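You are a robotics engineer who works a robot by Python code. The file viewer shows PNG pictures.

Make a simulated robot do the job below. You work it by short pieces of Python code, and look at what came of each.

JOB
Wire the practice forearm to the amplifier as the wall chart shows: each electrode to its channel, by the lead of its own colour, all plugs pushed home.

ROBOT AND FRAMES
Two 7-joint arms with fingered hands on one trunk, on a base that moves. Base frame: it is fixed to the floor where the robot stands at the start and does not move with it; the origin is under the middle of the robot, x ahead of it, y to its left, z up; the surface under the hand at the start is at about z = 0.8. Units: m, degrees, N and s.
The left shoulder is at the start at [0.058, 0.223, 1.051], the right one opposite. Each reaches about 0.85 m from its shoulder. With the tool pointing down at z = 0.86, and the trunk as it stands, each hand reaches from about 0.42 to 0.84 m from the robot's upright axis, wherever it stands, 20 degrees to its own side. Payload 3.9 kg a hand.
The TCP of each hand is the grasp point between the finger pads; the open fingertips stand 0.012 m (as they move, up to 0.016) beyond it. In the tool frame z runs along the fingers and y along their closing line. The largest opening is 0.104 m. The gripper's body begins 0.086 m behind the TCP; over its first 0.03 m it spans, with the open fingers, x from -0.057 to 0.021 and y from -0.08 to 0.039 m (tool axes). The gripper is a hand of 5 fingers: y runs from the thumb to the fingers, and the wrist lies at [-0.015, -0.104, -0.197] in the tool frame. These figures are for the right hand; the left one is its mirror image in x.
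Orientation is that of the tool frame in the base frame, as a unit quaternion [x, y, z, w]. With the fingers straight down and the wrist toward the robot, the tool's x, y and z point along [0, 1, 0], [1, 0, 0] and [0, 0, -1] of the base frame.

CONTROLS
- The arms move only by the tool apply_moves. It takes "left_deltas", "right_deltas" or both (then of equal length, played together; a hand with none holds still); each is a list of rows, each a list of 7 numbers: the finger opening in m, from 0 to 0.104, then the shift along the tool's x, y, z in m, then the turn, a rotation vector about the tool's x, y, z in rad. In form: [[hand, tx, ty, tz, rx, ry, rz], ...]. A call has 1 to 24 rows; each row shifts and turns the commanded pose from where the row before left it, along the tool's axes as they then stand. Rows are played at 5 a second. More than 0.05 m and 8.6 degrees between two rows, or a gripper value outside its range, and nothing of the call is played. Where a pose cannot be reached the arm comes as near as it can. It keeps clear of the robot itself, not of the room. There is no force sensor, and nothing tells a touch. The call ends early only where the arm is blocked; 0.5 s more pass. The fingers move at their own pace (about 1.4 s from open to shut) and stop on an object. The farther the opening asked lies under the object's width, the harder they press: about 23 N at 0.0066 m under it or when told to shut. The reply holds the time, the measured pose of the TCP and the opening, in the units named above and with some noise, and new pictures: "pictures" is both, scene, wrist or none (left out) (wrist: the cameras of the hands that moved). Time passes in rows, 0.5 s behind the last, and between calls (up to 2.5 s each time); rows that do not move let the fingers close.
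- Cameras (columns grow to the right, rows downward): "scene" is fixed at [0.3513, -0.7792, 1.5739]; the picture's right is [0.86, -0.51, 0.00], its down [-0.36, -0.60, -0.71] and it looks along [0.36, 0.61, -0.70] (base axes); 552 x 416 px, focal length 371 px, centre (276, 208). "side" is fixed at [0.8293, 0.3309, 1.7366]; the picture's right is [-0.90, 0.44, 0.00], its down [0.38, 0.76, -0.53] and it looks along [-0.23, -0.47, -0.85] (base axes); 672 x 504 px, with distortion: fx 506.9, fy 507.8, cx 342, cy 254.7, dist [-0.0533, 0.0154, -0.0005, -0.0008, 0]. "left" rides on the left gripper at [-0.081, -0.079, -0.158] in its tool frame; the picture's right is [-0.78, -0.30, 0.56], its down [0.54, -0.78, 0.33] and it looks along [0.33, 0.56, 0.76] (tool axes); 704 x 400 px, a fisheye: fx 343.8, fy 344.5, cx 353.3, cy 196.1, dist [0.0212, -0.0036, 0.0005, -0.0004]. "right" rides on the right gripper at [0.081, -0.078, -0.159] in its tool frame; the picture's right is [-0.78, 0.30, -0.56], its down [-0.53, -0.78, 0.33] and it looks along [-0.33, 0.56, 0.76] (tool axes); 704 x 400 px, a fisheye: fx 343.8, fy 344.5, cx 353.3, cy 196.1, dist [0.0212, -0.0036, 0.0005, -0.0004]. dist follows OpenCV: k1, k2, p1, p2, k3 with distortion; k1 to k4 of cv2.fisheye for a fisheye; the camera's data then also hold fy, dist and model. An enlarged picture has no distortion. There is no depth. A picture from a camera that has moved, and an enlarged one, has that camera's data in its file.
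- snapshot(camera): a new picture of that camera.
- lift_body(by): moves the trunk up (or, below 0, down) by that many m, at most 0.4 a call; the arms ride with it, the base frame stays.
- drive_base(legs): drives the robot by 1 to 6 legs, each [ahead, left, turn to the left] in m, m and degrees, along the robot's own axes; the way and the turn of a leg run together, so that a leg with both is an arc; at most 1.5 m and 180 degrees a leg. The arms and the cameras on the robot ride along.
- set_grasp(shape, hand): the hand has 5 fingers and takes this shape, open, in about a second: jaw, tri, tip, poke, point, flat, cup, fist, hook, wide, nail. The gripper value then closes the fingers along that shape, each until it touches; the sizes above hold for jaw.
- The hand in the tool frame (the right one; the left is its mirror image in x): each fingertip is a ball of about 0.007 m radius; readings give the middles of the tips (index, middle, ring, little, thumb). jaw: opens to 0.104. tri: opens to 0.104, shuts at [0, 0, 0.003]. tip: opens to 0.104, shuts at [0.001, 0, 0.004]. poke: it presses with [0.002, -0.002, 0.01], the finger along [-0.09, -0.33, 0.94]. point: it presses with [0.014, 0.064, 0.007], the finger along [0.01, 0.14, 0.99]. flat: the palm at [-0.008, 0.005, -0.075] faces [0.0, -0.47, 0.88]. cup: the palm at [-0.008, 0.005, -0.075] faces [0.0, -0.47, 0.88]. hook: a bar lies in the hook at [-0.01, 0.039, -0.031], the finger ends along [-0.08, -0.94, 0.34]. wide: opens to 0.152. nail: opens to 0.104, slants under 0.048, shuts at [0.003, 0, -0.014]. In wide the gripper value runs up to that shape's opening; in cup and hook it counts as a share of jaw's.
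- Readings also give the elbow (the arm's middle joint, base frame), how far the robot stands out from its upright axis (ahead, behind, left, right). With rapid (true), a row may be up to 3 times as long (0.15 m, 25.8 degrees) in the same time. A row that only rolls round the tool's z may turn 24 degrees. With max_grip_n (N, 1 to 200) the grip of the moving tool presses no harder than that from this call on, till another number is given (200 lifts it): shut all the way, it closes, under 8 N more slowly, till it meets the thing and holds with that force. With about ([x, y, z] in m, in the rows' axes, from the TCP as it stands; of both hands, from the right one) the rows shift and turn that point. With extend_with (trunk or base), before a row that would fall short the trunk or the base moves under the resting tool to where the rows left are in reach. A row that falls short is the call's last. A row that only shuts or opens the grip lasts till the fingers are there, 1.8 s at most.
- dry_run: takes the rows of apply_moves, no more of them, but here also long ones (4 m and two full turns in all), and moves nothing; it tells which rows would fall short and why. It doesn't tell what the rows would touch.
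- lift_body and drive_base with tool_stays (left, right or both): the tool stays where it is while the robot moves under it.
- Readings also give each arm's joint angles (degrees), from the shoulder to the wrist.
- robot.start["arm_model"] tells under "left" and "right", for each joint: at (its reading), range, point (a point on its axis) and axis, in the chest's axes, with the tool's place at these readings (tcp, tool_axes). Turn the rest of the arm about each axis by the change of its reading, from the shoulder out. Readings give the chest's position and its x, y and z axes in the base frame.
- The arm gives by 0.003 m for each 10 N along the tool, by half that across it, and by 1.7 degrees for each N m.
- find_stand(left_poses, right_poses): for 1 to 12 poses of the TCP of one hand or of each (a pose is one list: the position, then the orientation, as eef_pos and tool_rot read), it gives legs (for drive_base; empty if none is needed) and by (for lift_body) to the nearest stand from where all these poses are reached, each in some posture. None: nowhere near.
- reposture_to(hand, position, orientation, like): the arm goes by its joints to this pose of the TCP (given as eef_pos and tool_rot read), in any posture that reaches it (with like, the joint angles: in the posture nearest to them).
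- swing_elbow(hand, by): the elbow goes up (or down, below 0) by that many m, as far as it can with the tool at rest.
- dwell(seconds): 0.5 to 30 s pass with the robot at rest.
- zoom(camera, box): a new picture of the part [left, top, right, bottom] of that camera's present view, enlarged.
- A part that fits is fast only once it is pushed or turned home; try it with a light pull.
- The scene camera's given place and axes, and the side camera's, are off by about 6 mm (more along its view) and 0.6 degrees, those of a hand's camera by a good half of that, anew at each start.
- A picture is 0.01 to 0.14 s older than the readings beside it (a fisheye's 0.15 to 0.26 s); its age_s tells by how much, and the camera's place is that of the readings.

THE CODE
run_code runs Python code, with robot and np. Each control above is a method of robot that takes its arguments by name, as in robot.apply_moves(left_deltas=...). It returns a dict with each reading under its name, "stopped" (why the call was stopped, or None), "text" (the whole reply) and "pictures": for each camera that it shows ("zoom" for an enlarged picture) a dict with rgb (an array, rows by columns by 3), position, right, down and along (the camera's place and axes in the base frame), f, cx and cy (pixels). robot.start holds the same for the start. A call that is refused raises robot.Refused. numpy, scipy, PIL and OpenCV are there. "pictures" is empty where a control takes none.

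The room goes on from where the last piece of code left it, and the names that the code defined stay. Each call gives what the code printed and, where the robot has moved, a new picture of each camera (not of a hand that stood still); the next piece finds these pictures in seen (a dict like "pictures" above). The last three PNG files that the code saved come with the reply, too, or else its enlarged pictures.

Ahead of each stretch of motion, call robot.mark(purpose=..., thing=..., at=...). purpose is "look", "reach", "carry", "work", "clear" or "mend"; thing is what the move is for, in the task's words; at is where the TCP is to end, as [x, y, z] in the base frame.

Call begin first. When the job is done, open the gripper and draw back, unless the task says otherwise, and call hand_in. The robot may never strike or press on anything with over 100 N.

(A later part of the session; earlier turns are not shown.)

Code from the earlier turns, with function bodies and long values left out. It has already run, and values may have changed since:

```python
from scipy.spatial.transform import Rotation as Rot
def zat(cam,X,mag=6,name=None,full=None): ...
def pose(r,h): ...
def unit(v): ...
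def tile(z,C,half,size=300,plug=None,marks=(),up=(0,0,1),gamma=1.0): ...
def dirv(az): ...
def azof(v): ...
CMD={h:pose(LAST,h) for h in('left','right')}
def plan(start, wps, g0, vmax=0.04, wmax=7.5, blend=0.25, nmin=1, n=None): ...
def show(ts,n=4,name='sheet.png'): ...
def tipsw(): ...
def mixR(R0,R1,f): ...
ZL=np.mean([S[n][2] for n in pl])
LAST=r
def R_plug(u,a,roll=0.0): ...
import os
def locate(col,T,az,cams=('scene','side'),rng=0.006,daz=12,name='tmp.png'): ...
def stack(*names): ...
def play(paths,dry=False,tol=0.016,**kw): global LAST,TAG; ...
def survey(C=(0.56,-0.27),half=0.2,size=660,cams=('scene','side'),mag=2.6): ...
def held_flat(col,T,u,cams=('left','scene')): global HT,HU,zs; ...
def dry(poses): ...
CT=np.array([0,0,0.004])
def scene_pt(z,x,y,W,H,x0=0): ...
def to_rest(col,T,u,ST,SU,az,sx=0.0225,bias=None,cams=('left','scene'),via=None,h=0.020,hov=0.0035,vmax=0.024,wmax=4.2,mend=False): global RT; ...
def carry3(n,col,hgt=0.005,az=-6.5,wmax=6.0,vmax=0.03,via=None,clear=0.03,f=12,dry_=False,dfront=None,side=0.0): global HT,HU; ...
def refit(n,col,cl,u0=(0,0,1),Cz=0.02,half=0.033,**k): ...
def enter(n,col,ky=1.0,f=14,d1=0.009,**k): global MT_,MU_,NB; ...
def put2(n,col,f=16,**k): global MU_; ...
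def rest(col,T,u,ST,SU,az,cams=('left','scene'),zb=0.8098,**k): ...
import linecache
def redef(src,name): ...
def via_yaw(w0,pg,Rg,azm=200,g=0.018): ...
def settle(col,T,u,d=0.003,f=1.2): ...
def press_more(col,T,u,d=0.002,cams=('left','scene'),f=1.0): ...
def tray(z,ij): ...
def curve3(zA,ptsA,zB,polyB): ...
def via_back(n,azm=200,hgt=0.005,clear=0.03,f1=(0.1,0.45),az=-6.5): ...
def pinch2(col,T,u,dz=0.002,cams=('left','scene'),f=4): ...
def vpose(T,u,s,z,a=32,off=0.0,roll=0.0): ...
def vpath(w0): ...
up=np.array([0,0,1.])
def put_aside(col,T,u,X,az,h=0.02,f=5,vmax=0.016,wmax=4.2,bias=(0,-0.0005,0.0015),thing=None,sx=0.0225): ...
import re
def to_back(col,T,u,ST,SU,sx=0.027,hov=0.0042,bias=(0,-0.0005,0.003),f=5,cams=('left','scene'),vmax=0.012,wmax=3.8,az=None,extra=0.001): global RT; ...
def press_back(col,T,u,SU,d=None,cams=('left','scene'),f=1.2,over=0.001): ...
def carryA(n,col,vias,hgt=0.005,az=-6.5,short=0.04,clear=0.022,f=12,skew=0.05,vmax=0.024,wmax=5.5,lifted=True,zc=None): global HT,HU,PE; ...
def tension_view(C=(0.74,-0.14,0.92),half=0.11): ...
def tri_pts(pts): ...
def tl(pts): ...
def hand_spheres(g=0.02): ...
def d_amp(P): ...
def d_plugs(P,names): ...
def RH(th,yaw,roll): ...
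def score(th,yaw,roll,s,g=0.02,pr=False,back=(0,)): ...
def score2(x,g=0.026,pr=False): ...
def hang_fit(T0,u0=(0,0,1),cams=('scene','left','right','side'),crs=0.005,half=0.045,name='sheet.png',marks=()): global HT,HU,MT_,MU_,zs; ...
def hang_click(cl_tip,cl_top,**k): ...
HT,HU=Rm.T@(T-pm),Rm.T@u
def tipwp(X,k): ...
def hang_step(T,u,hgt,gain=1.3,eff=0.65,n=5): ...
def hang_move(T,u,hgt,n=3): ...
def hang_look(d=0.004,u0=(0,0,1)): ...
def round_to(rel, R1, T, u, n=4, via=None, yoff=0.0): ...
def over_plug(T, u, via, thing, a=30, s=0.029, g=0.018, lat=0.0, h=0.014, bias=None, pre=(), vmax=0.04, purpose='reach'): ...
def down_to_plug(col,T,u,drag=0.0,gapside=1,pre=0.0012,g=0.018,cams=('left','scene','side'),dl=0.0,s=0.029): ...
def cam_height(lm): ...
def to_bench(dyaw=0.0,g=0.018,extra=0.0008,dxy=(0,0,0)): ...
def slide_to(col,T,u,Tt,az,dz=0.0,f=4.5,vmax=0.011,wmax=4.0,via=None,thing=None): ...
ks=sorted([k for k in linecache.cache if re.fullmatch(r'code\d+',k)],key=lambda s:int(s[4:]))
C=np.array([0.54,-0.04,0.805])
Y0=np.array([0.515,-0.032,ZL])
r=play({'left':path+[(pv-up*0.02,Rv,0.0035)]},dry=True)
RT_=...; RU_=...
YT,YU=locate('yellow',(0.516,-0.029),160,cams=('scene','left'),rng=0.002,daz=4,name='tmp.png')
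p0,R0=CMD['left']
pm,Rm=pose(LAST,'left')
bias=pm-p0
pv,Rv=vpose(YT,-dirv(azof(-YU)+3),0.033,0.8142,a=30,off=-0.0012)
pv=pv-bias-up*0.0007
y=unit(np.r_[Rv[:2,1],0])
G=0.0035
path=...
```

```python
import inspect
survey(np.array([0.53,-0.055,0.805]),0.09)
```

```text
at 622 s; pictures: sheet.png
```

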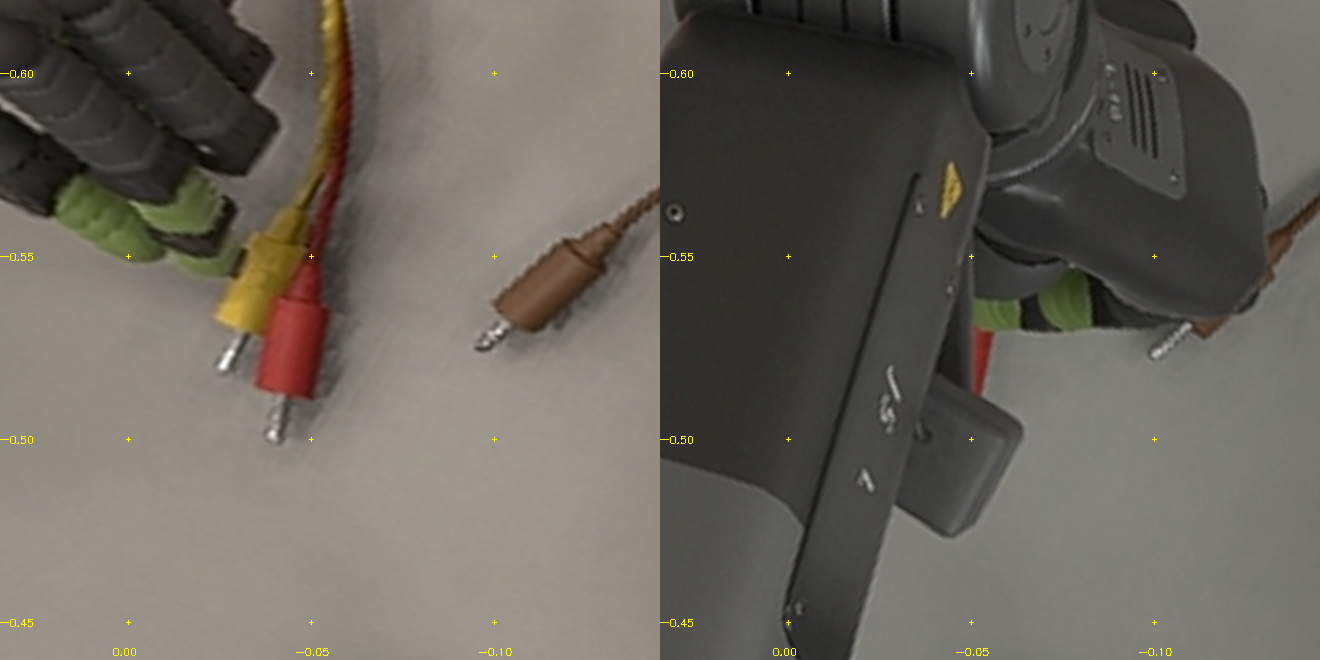

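```python
from PIL import Image
ims=[robot.snapshot(camera=c)['pictures'][c]['rgb'] for c in ('scene','side','left','right')]
W=max(i.shape[1] for i in ims); H=max(i.shape[0] for i in ims)
sheet=np.zeros((2*H,2*W,3),np.uint8)
for k,i in enumerate(ims): sheet[(k//2)*H:(k//2)*H+i.shape[0],(k%2)*W:(k%2)*W+i.shape[1]]=i
Image.fromarray(sheet).save('all.png')
print(CMD['left'],tipsw(),YT,YU,RT_,RU_)
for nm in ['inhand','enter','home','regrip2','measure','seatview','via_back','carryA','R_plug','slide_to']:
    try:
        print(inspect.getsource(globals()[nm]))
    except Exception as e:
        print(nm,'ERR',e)
```

```text
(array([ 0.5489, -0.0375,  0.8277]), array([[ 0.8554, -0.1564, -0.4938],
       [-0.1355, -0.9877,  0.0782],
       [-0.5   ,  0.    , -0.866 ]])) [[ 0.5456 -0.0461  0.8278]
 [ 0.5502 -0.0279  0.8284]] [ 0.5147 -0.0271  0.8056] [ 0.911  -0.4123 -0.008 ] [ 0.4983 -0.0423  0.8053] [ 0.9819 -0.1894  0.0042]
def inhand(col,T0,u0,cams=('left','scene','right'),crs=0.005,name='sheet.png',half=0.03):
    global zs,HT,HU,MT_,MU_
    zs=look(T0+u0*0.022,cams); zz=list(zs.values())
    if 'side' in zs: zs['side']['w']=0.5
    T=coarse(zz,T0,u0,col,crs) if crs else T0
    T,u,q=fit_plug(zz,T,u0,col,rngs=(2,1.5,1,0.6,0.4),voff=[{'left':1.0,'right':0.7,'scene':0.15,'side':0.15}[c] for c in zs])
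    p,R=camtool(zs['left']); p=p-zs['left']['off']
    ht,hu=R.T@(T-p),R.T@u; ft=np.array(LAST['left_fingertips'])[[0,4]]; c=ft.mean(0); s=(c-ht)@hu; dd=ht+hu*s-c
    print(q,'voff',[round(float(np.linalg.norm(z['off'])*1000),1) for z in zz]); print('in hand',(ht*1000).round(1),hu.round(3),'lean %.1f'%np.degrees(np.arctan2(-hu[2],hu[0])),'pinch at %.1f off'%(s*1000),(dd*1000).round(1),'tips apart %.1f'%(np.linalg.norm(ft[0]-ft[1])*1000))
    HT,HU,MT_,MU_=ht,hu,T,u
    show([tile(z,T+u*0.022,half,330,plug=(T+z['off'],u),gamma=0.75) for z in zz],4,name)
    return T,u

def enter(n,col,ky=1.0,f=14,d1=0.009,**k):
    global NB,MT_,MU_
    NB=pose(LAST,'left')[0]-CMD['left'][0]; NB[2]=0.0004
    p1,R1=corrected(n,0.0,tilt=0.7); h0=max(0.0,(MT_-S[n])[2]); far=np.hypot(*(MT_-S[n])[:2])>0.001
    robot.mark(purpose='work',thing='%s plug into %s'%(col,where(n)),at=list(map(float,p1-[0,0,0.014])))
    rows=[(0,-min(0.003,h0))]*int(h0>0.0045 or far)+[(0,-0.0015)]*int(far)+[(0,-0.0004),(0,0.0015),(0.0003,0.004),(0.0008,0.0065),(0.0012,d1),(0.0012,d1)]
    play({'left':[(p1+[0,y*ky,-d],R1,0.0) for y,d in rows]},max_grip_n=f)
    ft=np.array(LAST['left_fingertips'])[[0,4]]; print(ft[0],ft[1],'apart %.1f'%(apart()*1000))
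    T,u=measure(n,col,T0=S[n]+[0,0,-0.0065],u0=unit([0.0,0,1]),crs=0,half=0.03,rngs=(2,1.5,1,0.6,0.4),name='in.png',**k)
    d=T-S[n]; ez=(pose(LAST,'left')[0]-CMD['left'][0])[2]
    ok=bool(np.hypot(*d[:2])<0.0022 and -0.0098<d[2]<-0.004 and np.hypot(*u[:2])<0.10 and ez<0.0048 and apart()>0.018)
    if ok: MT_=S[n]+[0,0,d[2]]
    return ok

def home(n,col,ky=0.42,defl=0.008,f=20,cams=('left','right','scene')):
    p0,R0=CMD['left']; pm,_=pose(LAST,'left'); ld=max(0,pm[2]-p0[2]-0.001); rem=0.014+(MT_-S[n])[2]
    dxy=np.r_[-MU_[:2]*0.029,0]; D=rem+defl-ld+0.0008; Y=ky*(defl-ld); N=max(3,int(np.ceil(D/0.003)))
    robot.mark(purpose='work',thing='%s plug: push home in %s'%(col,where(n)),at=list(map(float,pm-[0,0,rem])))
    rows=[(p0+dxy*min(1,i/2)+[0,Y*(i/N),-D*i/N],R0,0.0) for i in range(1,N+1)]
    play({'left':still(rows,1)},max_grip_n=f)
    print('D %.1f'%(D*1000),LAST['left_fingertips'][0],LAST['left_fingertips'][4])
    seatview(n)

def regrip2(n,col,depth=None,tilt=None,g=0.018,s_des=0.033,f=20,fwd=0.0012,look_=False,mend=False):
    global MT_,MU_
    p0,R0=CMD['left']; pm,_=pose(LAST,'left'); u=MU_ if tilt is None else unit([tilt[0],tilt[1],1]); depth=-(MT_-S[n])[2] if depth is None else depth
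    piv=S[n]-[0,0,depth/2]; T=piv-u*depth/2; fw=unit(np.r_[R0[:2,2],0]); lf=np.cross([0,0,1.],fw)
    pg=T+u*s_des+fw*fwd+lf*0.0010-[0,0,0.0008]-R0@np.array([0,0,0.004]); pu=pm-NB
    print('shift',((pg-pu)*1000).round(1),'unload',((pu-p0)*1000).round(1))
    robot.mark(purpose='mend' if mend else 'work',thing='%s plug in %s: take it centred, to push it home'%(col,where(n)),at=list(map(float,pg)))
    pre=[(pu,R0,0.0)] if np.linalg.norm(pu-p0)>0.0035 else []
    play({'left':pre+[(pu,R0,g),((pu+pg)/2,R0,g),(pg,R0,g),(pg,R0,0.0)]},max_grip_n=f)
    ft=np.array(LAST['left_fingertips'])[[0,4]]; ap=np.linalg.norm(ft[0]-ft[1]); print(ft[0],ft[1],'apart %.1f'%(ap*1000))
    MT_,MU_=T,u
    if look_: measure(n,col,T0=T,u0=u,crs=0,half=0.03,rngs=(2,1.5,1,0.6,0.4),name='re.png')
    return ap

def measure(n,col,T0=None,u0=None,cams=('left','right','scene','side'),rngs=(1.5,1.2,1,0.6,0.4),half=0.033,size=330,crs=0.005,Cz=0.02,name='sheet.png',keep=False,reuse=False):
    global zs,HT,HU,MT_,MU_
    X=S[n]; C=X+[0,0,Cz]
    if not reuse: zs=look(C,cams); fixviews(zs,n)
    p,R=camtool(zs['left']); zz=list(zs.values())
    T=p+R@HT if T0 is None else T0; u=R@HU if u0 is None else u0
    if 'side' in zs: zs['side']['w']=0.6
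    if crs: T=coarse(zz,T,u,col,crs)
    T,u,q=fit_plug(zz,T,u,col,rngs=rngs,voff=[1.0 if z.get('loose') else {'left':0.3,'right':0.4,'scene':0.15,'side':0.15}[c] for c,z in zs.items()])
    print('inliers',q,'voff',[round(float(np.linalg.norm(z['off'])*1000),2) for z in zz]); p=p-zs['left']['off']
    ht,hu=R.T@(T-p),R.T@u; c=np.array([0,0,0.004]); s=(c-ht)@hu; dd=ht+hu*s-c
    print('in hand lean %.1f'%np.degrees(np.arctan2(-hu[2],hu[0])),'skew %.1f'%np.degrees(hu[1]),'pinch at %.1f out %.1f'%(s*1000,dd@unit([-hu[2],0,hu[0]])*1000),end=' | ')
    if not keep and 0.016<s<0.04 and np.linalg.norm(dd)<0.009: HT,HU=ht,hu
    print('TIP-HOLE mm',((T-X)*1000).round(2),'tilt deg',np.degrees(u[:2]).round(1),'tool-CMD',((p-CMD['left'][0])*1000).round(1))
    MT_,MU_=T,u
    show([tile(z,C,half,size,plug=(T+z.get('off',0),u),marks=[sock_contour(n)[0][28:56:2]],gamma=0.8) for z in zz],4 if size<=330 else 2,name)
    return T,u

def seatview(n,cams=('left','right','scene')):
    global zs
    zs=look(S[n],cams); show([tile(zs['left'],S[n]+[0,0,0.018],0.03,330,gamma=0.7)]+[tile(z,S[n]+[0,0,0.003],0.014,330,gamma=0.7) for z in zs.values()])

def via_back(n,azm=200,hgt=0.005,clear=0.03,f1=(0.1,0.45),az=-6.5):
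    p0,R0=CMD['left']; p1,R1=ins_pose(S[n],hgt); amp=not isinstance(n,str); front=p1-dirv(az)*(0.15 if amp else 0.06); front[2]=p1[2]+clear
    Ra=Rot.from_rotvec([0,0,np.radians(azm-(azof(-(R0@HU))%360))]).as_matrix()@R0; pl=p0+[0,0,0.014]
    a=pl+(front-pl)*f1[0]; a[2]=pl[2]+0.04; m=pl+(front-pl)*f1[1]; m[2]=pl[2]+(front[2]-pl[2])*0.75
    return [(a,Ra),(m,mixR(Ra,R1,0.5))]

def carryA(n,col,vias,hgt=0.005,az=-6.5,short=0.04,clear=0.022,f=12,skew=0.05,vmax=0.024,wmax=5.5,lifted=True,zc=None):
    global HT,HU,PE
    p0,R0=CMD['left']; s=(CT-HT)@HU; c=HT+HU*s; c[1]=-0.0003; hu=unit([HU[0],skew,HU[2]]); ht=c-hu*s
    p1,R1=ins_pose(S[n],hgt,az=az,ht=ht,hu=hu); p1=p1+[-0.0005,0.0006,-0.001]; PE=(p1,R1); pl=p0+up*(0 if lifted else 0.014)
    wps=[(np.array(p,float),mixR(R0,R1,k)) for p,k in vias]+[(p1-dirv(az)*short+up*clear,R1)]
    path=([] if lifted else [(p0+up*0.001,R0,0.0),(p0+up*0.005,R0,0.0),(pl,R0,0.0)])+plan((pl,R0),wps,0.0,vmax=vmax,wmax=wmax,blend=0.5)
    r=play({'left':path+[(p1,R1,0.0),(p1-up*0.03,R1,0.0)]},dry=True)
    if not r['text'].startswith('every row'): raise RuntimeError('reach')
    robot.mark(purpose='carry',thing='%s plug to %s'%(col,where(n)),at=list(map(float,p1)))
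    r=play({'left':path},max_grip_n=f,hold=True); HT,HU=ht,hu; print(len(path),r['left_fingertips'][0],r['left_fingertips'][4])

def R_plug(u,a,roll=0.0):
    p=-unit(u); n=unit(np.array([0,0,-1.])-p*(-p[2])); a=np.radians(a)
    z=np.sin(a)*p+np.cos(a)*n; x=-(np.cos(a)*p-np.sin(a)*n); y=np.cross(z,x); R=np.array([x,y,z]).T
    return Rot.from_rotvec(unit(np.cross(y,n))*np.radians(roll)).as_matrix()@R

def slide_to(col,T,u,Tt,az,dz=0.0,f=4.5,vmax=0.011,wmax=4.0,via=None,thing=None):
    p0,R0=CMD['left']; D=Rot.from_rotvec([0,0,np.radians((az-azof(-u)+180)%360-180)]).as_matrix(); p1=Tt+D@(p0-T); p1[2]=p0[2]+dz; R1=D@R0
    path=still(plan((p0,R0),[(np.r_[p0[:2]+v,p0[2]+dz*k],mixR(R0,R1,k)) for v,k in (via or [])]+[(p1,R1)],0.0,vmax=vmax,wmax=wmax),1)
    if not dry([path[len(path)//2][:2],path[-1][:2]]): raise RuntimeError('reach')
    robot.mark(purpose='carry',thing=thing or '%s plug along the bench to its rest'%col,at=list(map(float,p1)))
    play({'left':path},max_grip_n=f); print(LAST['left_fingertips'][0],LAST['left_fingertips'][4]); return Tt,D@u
at 622 s; pictures: all.png
```

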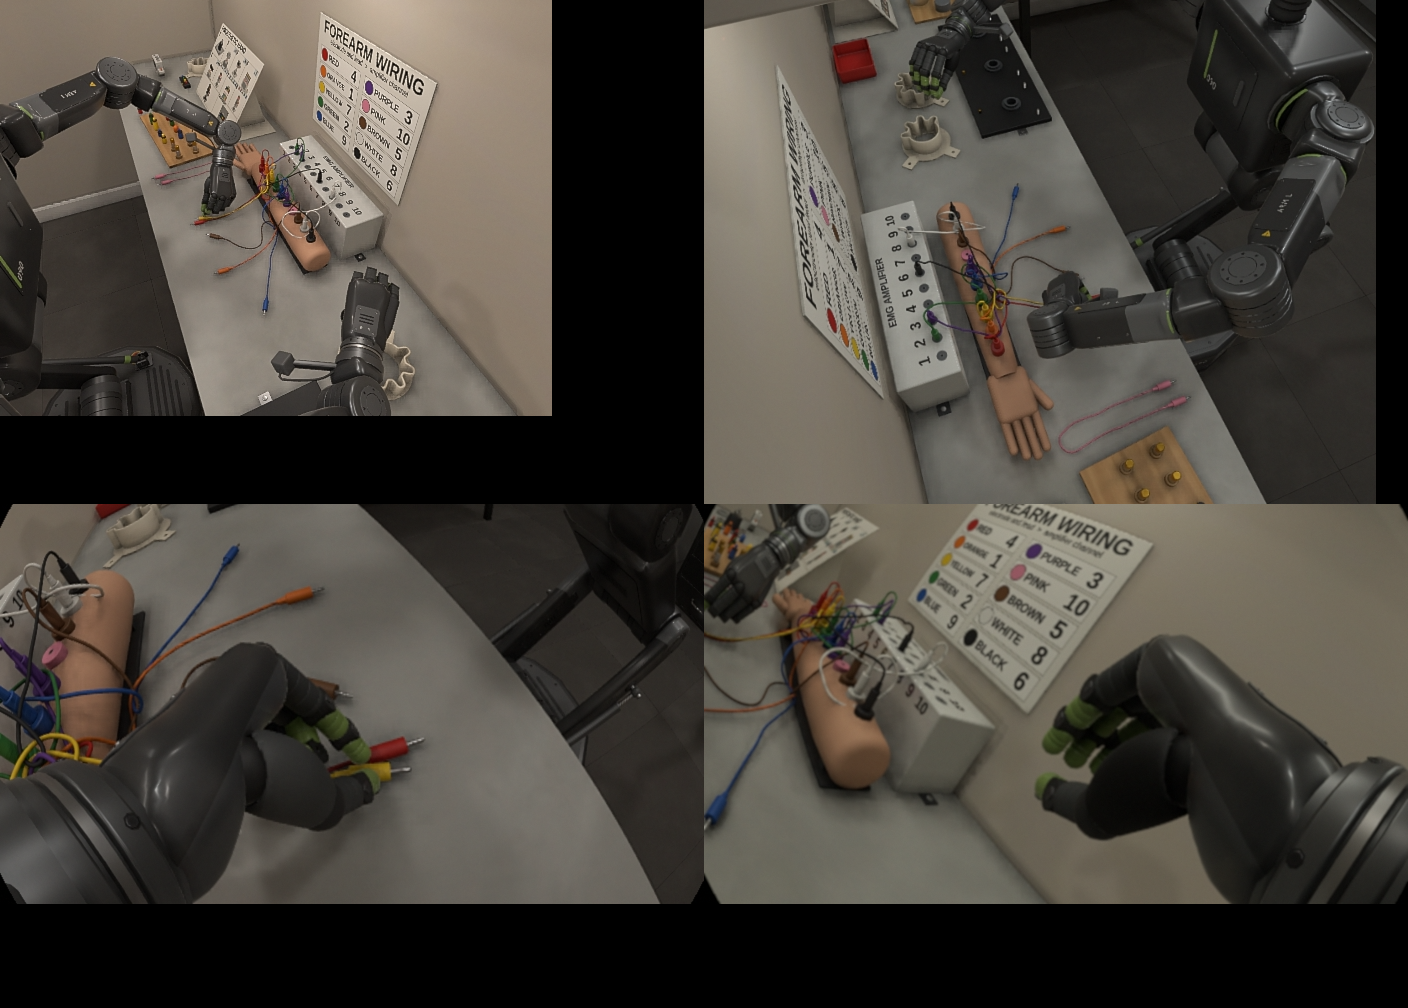

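```python
R0=CMD['left'][1]
path[0]=(np.array([0.5475,-0.038,0.8225]),mixR(R0,Rv,0.5),G); path[1]=(path[1][0],mixR(R0,Rv,0.97),G)
robot.mark(purpose='work',thing='yellow plug: slide it clear of the red plug',at=list(map(float,path[-1][0])))
play({'left':path}); print(tipsw().round(4))
YT,YU=locate('yellow',YT-y*0.018,156,cams=('left','scene'),rng=0.008,daz=25,name='y.png')
RT_,RU_=locate('red',RT_,169,cams=('left','scene'),rng=0.006,daz=12,name='r.png')
survey(np.array([0.53,-0.055,0.805]),0.09,cams=('scene','left'))
```

```text
left t 624.2 p [ 0.5547 -0.0185  0.8182] err mm [0.6 0.3 4.4] deg [ 0.25 -0.22  0.16] gap 0.0057 q [  91   37 -124   61  -32   84   95] elbow [0.46 0.15 1.14]
[[ 0.5486 -0.0266  0.8157]
 [ 0.557  -0.0089  0.816 ]]
lying yellow tip [ 0.5242 -0.009   0.8054] az 157.5 score 0.95 [[9, 13, 11, 4], [5, 12, 9, 5]] [1.5, 0.1]
Traceback (most recent call last):
  File "code306", line 5, in <module>
    YT,YU=locate('yellow',YT-y*0.018,156,cams=('left','scene'),rng=0.008,daz=25,name='y.png')
          ~~~~~~^^^^^^^^^^^^^^^^^^^^^^^^^^^^^^^^^^^^^^^^^^^^^^^^^^^^^^^^^^^^^^^^^^^^^^^^^^^^^
  File "code133", line 2, in locate
    T=np.r_[T[:2],ZL]; T,u=find_lying(col,T-dirv(az)*0.027,az,cams=cams,rng=rng,daz=daz,name=name); return T,u
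                           ~~~~~~~~~~^^^^^^^^^^^^^^^^^^^^^^^^^^^^^^^^^^^^^^^^^^^^^^^^^^^^^^^^^^^^^
  File "code61", line 20, in find_lying
    show([tile(z,T+u*0.03,0.06,330,plug=(T+z['off'],u),gamma=0.8) for z in zz],4,name)
    ~~~~^^^^^^^^^^^^^^^^^^^^^^^^^^^^^^^^^^^^^^^^^^^^^^^^^^^^^^^^^^^^^^^^^^^^^^^^^^^^^^
  File "code20", line 8, in show
    def show(ts,n=4,name='sheet.png'): Image.fromarray(sheet(ts,min(n,len(ts)))).save(name)
                                                       ~~~~~^^^^^^^^^^^^^^^^^^^
TypeError: 'numpy.ndarray' object is not callable
at 624 s; pictures: scene, left, side, 2543_zoom.png, 2545_zoom.png
```

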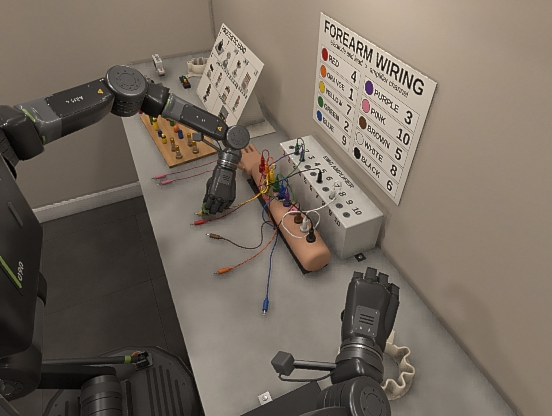

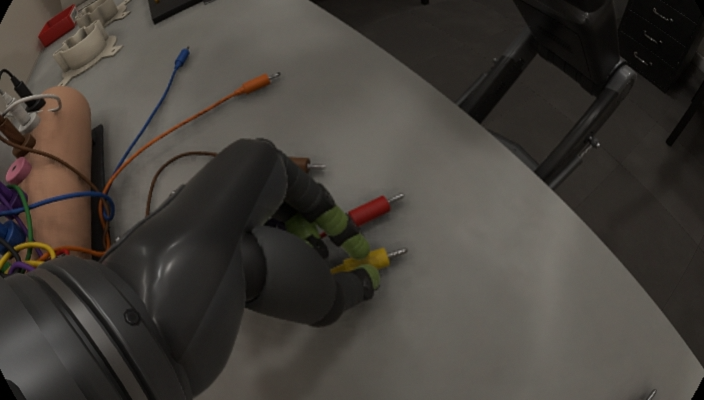

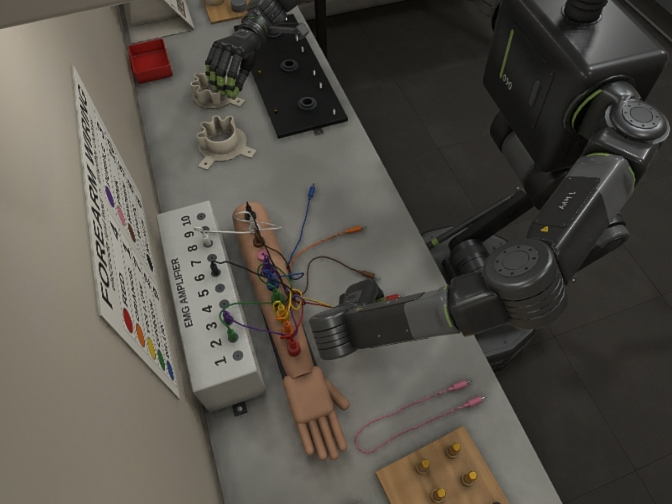

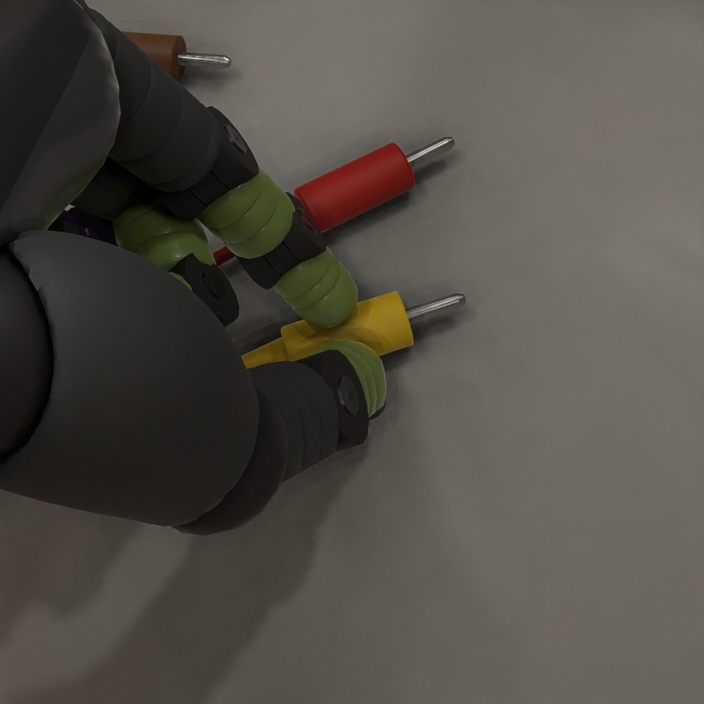

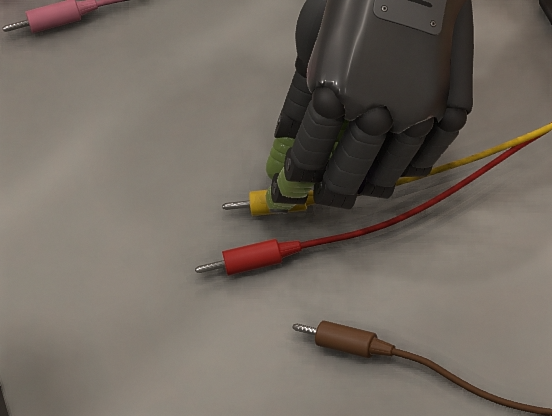

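```python
import linecache
src=None
for k in range(1,40):
    L=linecache.getlines('code%d'%k)
    for i,l in enumerate(L):
        if l.startswith('def sheet('):
            j=i+1
            while j<len(L) and L[j].startswith(' '): j+=1
            src=''.join(L[i:j])
print(src)
if src: exec(src)
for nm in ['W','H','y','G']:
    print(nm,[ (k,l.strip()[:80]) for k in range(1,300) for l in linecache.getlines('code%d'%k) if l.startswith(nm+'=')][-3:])
YT,YU=locate('yellow',np.array([0.5242,-0.009]),157.5,cams=('left','scene'),rng=0.002,daz=5,name='y.png')
RT_,RU_=locate('red',RT_,169,cams=('left','scene'),rng=0.006,daz=12,name='r.png')
BT,BU=locate('brown',np.array([0.523,-0.098]),133,cams=('scene','side'),rng=0.006,daz=12,name='b.png')
```

```text
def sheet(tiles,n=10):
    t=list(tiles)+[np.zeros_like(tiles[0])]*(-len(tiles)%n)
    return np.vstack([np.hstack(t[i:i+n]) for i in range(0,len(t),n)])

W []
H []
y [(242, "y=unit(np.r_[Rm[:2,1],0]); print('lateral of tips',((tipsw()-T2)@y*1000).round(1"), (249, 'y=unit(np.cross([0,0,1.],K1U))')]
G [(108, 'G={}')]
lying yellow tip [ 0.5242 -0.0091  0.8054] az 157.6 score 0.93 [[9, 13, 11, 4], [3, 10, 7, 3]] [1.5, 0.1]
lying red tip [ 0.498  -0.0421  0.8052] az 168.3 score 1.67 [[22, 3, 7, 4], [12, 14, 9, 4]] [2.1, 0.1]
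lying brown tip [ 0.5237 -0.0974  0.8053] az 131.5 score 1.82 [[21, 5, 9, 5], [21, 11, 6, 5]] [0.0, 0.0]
at 624 s; pictures: y.png, r.png, b.png
```

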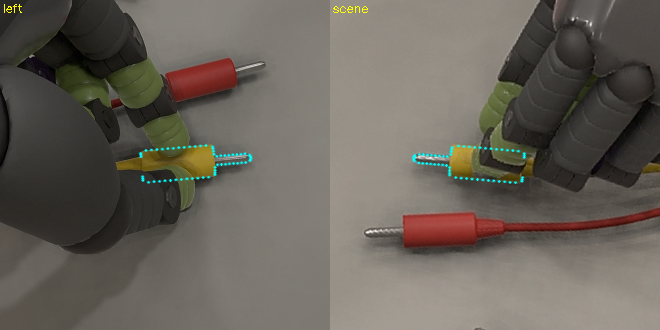

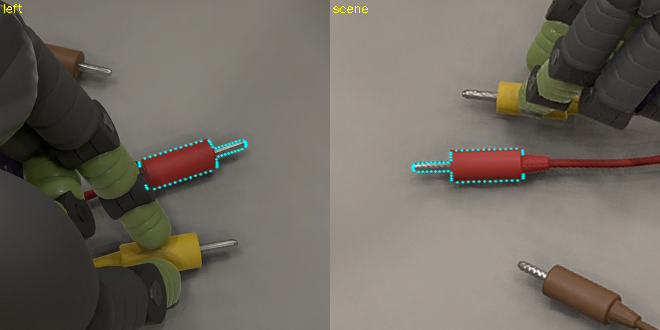

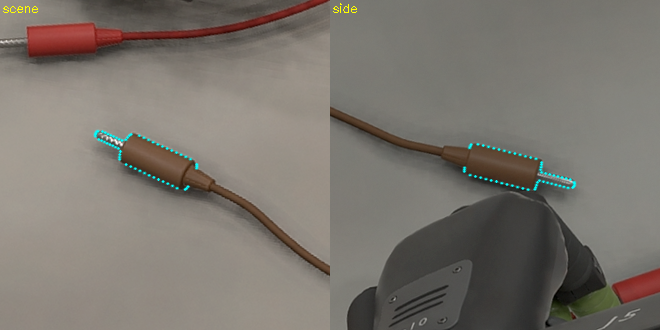

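```python
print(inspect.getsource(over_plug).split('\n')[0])
Rg=R_plug(np.r_[YU[:2],0],32,3); yy=unit(np.r_[Rg[:2,1],0]); c=np.r_[(YT+YU*0.029)[:2],0.8085]
pg=c-Rg@np.array([-0.0005,-0.0005,0.0038])-np.array([0.0005,0,0.003])
robot.mark(purpose='reach',thing='yellow plug',at=list(map(float,pg)))
p0,R0=CMD['left']; print(p0,pg)
play({'left':[(np.r_[pg[:2],p0[2]],Rg,0.018),(pg+up*0.003,Rg,0.018),(pg,Rg,0.018),(pg-up*0.0015,Rg,0.018)]})
print(LAST['left_fingertips'][0],LAST['left_fingertips'][4],tipsw()[:,2].round(4))
YT,YU=locate('yellow',YT,157.5,cams=('left','scene'),rng=0.004,daz=10,name='y.png')
tw=tipsw(); print('lateral',((tw-YT)@yy*1000).round(1),'along',((tw-YT)@YU*1000).round(1))
```

```text
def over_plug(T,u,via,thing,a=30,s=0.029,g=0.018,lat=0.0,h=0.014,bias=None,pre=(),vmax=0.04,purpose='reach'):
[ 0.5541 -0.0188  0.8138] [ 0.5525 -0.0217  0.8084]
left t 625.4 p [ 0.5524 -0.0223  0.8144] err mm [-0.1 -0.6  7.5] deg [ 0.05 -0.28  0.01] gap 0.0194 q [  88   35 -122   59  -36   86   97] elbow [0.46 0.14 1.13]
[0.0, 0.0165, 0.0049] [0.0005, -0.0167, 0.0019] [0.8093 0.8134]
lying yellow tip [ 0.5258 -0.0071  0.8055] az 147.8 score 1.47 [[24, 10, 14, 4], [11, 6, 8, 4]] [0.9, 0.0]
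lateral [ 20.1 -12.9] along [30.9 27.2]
at 625 s; pictures: scene, left, side, y.png
```

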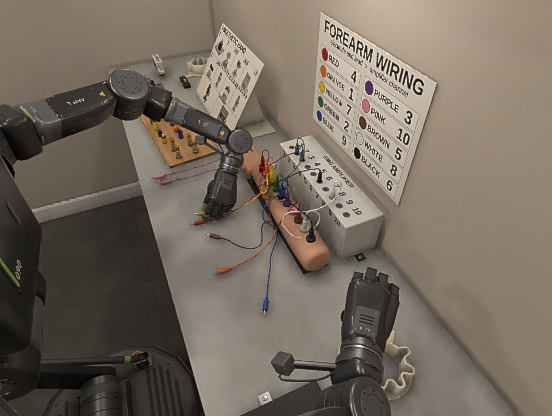

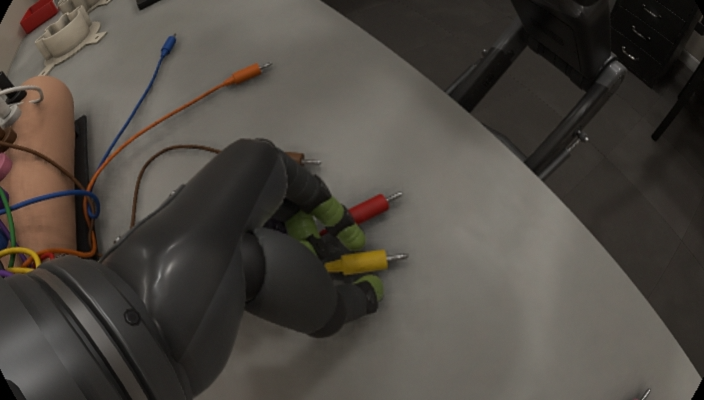

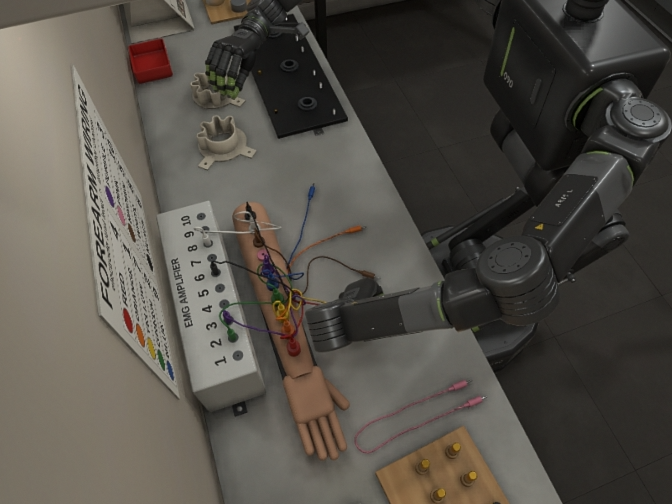

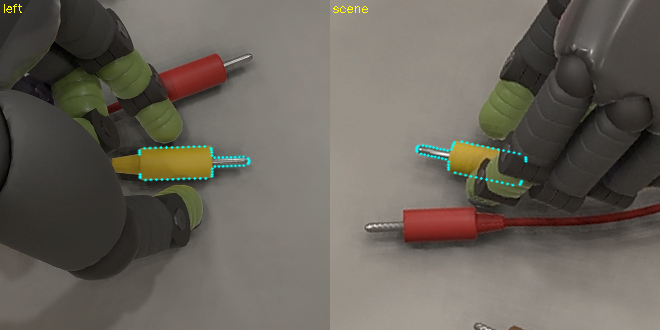

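```python
C=tipsw()[0]
print(np.array(LAST['left_fingertips']))
p,R=pose(LAST,'left'); print((p+np.array(LAST['left_fingertips'])@R.T).round(4))
show([tile(zat(c,C,6 if c!='left' else 3.2),C,0.04,440,gamma=0.6) for c in ('left','scene','right')],3)
```

```text
[[ 0.      0.0165  0.0049]
 [ 0.0084 -0.0031 -0.0471]
 [ 0.0256 -0.0072 -0.0547]
 [ 0.0359 -0.0082 -0.0622]
 [ 0.0005 -0.0167  0.0019]]
[[ 0.5438 -0.0363  0.8093]
 [ 0.5824 -0.0334  0.8501]
 [ 0.6012 -0.0366  0.8478]
 [ 0.6133 -0.0405  0.8488]
 [ 0.5583 -0.0066  0.8134]]
at 625 s; pictures: sheet.png
```

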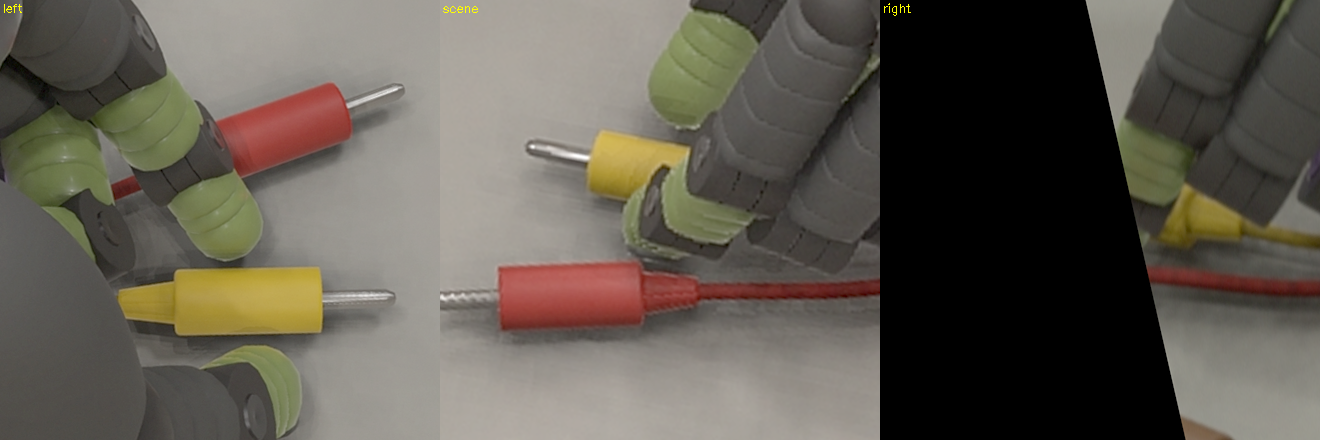

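```python
to_bench(dyaw=-8,dxy=-yy*0.003,extra=0.0005); print(((tipsw()-YT)@unit(np.r_[CMD['left'][1][:2,1],0])*1000).round(1))
```

```text
left t 626.3 p [ 0.5546 -0.0227  0.8122] err mm [ 1.1 -3.6  7.9] deg [-0.31  0.06 -0.05] gap 0.0189 q [  88   32 -122   56  -38   90   92] elbow [0.47 0.12 1.13]
[0.0, 0.0165, 0.0049] [0.0005, -0.0167, 0.0019] [0.8073 0.8111]
[ 15.1 -17.9]
at 626 s; pictures: scene, left, side
```

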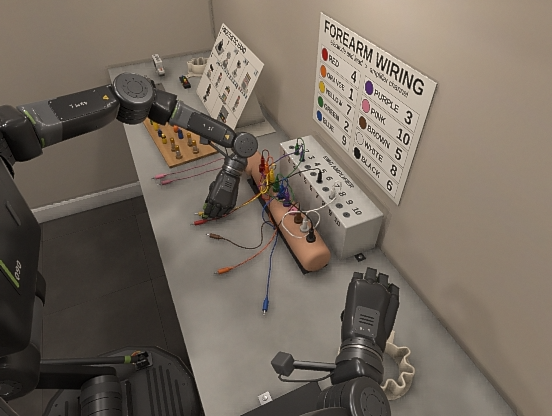

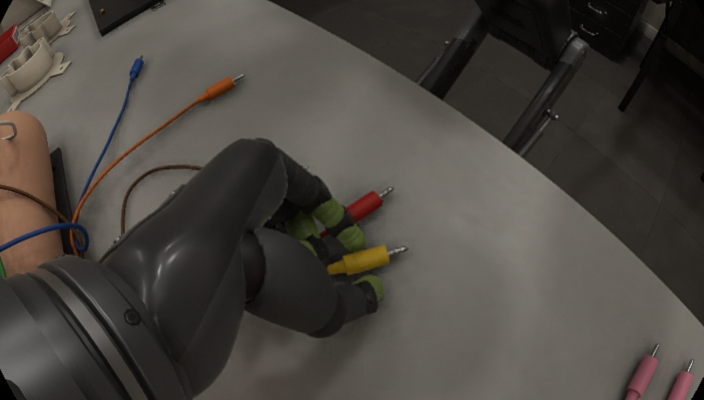

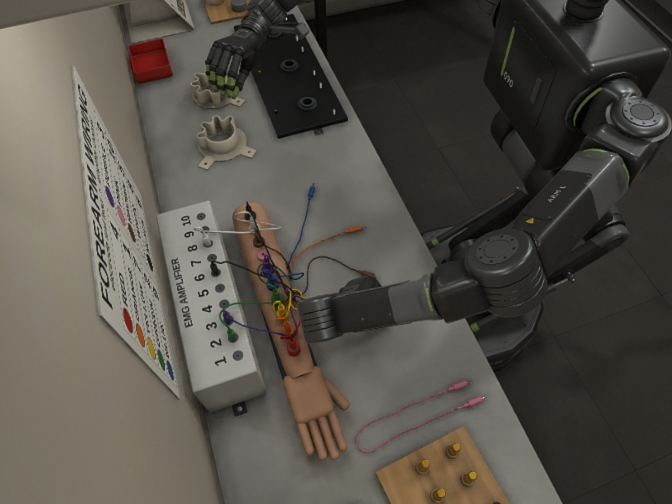

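```python
YT,YU=pinch2('yellow',YT,YU,dz=0.0025,f=3.5)
```

```text
left t 628.0 p [ 0.5542 -0.0221  0.8119] err mm [ 0.7 -3.3 10.1] deg [-0.33 -0.05 -0.06] gap 0.0134 q [  88   31 -122   55  -38   90   92] elbow [0.47 0.12 1.12]
[-0.002, 0.0094, 0.003] [-0.0005, -0.0123, 0.0014]
[[15, 14, 12, 4], [6, 6, 7, 5]] T [ 0.5277 -0.0037  0.8054] az 146.2 pinch at 29.3 off [2.1 0.7 3.5] apart 21.8 z [0.81   0.8116]
at 628 s; pictures: scene, left, side, sheet.png
```

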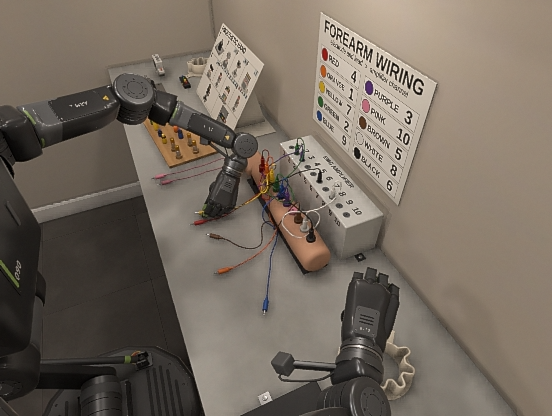

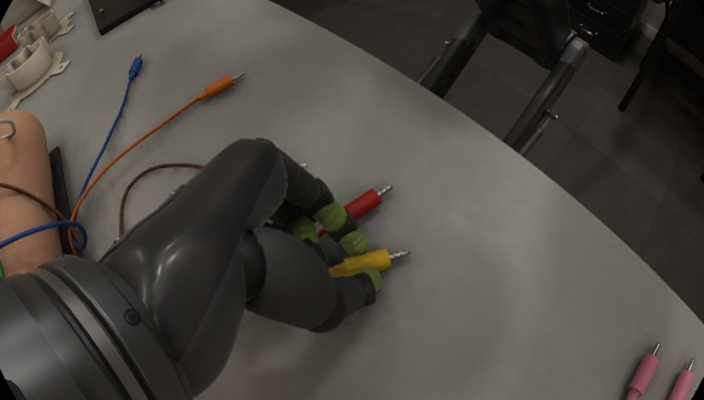

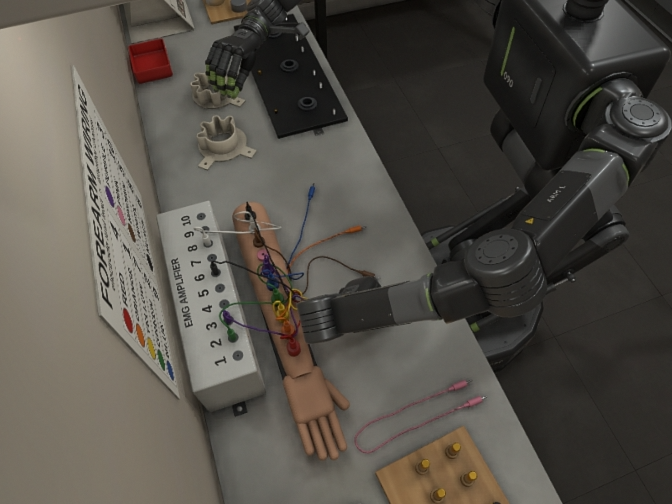

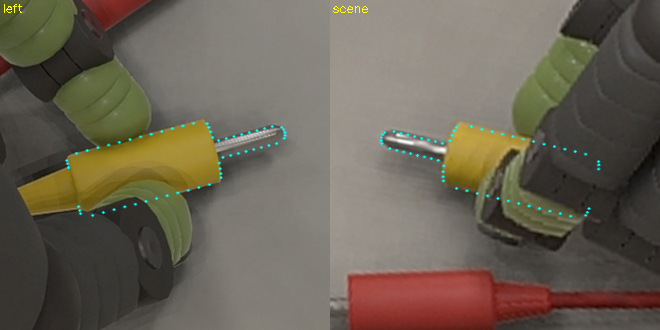

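```python
p,R=pose(LAST,'left'); wr=p+R@np.array([0.015,-0.104,-0.197]); print('wrist',wr)
am=robot.start['arm_model']['left']; print(am if not isinstance(am,dict) else {k:(v if k!='joints' else [j['range'] for j in v]) for k,v in am.items()})
C=(wr+p)/2+[0.03,0,0]
show([tile(zat(c,C,2.5),C,0.16,660,gamma=0.7) for c in ('scene','right')],2)
```

```text
wrist [0.7034 0.0018 0.9762]
{'at': [114.48, 22.58, -44.77, 72.93, 56.69, -115.37, 34.28], 'range': [[-66.0, 170.0], [-23.0, 147.0], [-147.0, 147.0], [2.0, 144.0], [-164.0, 164.0], [-115.0, 115.0], [-172.0, 172.0]], 'point': [[0.0374, 0.1542, 0.0002], [0.0374, 0.2237, 0.0002], [0.1199, 0.2614, 0.038], [0.3114, 0.3365, 0.1413], [0.347, 0.2985, 0.2253], [0.3879, 0.1939, 0.3975], [0.428, 0.1939, 0.3599]], 'axis': [[-0.0001, -1.0, 0.0006], [-0.4165, 0.0006, 0.9091], [-0.8394, -0.3842, -0.3844], [0.5412, -0.6558, -0.5264], [-0.1987, 0.5085, -0.8378], [-0.3857, -0.8265, -0.4101], [-0.7289, 0.0005, 0.6846]], 'slides': [False, False, False, False, False, False, False], 'tcp': [0.5243, 0.1788, 0.2209], 'tool_axes': [[0.0002, 1.0, -0.0006], [0.9854, -0.0001, 0.1702], [0.1702, -0.0006, -0.9854]]}
at 628 s; pictures: sheet.png
```

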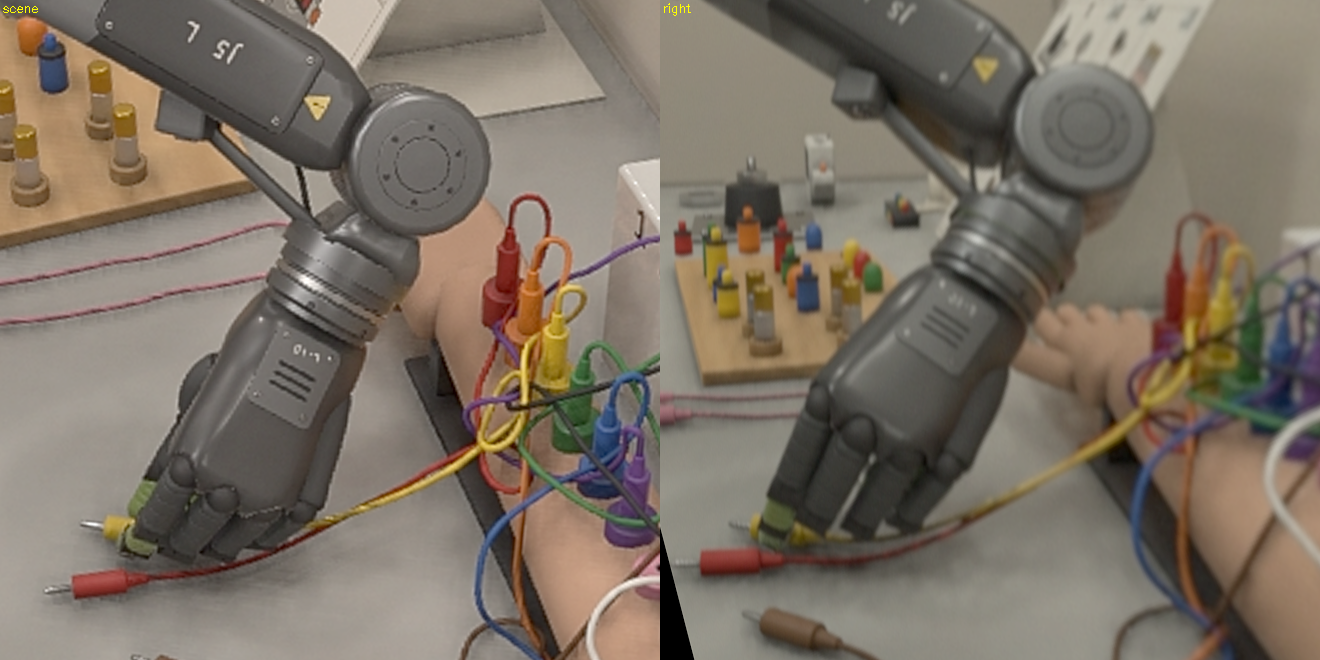

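```python
p0,R0=CMD['left']; D=Rot.from_rotvec([0,0,np.radians(22)]).as_matrix(); R1=D@R0
c0=p0+R0@CT; p1=c0-R1@CT+[-0.002,-0.001,0]; p1[2]=0.8052
robot.mark(purpose='carry',thing='yellow plug along the bench toward its rest',at=list(map(float,p1)))
ks=(0.2,0.45,0.7,0.9,1,1)
play({'left':[(p0+(p1-p0)*min(1,k*1.6),mixR(R0,R1,k),0.0) for k in ks]},max_grip_n=2.5)
print(LAST['left_fingertips'][0],LAST['left_fingertips'][4])
p,R=pose(LAST,'left'); YT,YU=held_flat('yellow',np.r_[(p+R@HT)[:2],ZL],unit(np.r_[(R@HU)[:2],0]))
```

```text
left t 629.3 p [ 0.552  -0.0193  0.812 ] err mm [ 0.2 -0.2  6.8] deg [ 0.05 -0.   -0.12] gap 0.0102 q [  88   41 -121   63  -33   78  106] elbow [0.45 0.17 1.13]
[-0.0011, 0.0096, 0.0038] [-0.0003, -0.0132, 0.0035]
[[14, 8, 12, 3], [14, 2, 8, 1]] T [ 0.5218 -0.0086  0.8054] az 163.0 pinch at 28.9 off [ 1.5 -0.1  2.4] apart 22.8 z [0.8089 0.8099]
at 629 s; pictures: scene, left, side, sheet.png
```

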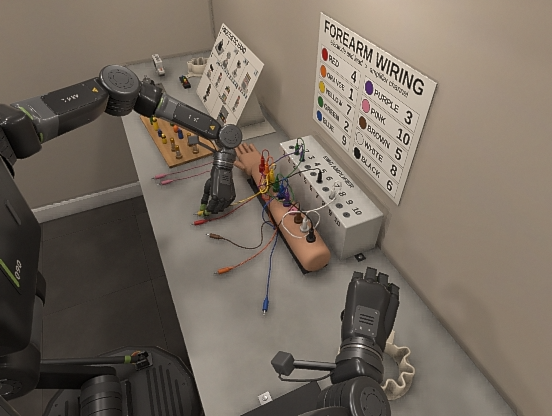

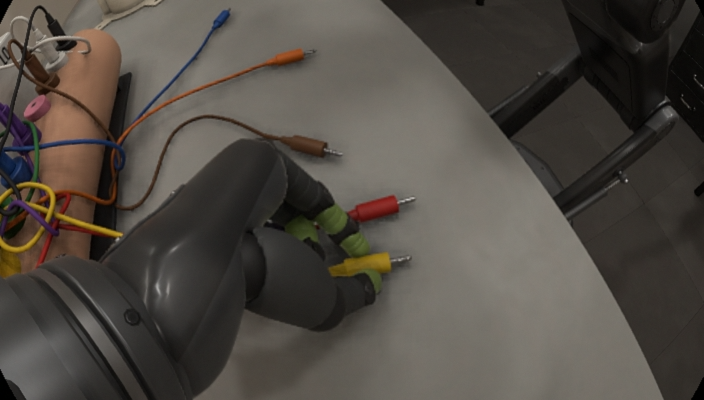

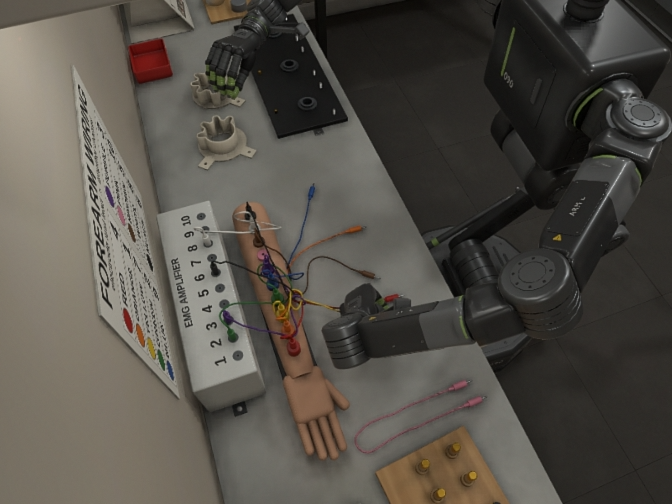

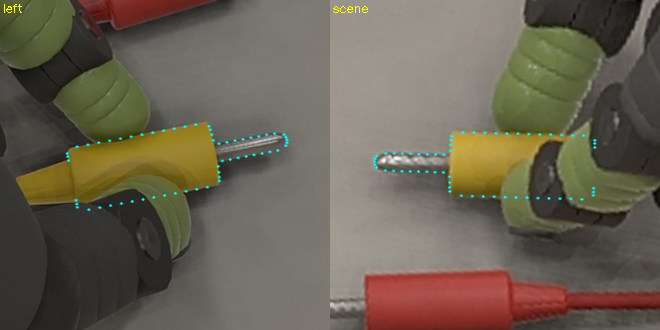

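```python
pre=[(CMD['left'][0]+up*0.003,CMD['left'][1],0.0)]
YT,YU=to_rest('yellow',YT,YU,BT,BU,197,sx=0.0225,h=0.023,vmax=0.018,wmax=5.5,f=2.5,bias=(0.001,-0.001,0.002),pre=None)
```

```text
left t 631.7 p [ 0.5215 -0.121   0.8228] err mm [ 0.8 -1.1  4.8] deg [ 0.28 -0.19  0.01] gap 0.0107 q [ 106   48 -137  106  -48   20  149] elbow [0.42 0.21 1.19]
[[14, 8, 11, 5], [13, 11, 7, 4]] voff [0.9, 0.0]
in hand [-21.7  -2.9  24.7] [ 0.813  0.075 -0.577] lean 35.3 pinch at 29.3 off [3.3 0.4 4.7] tips apart 21.6
relief off target [0.5 2.6 5.9] pitch 18.1 az 201.3
at 632 s; pictures: scene, left, side, sheet.png
```

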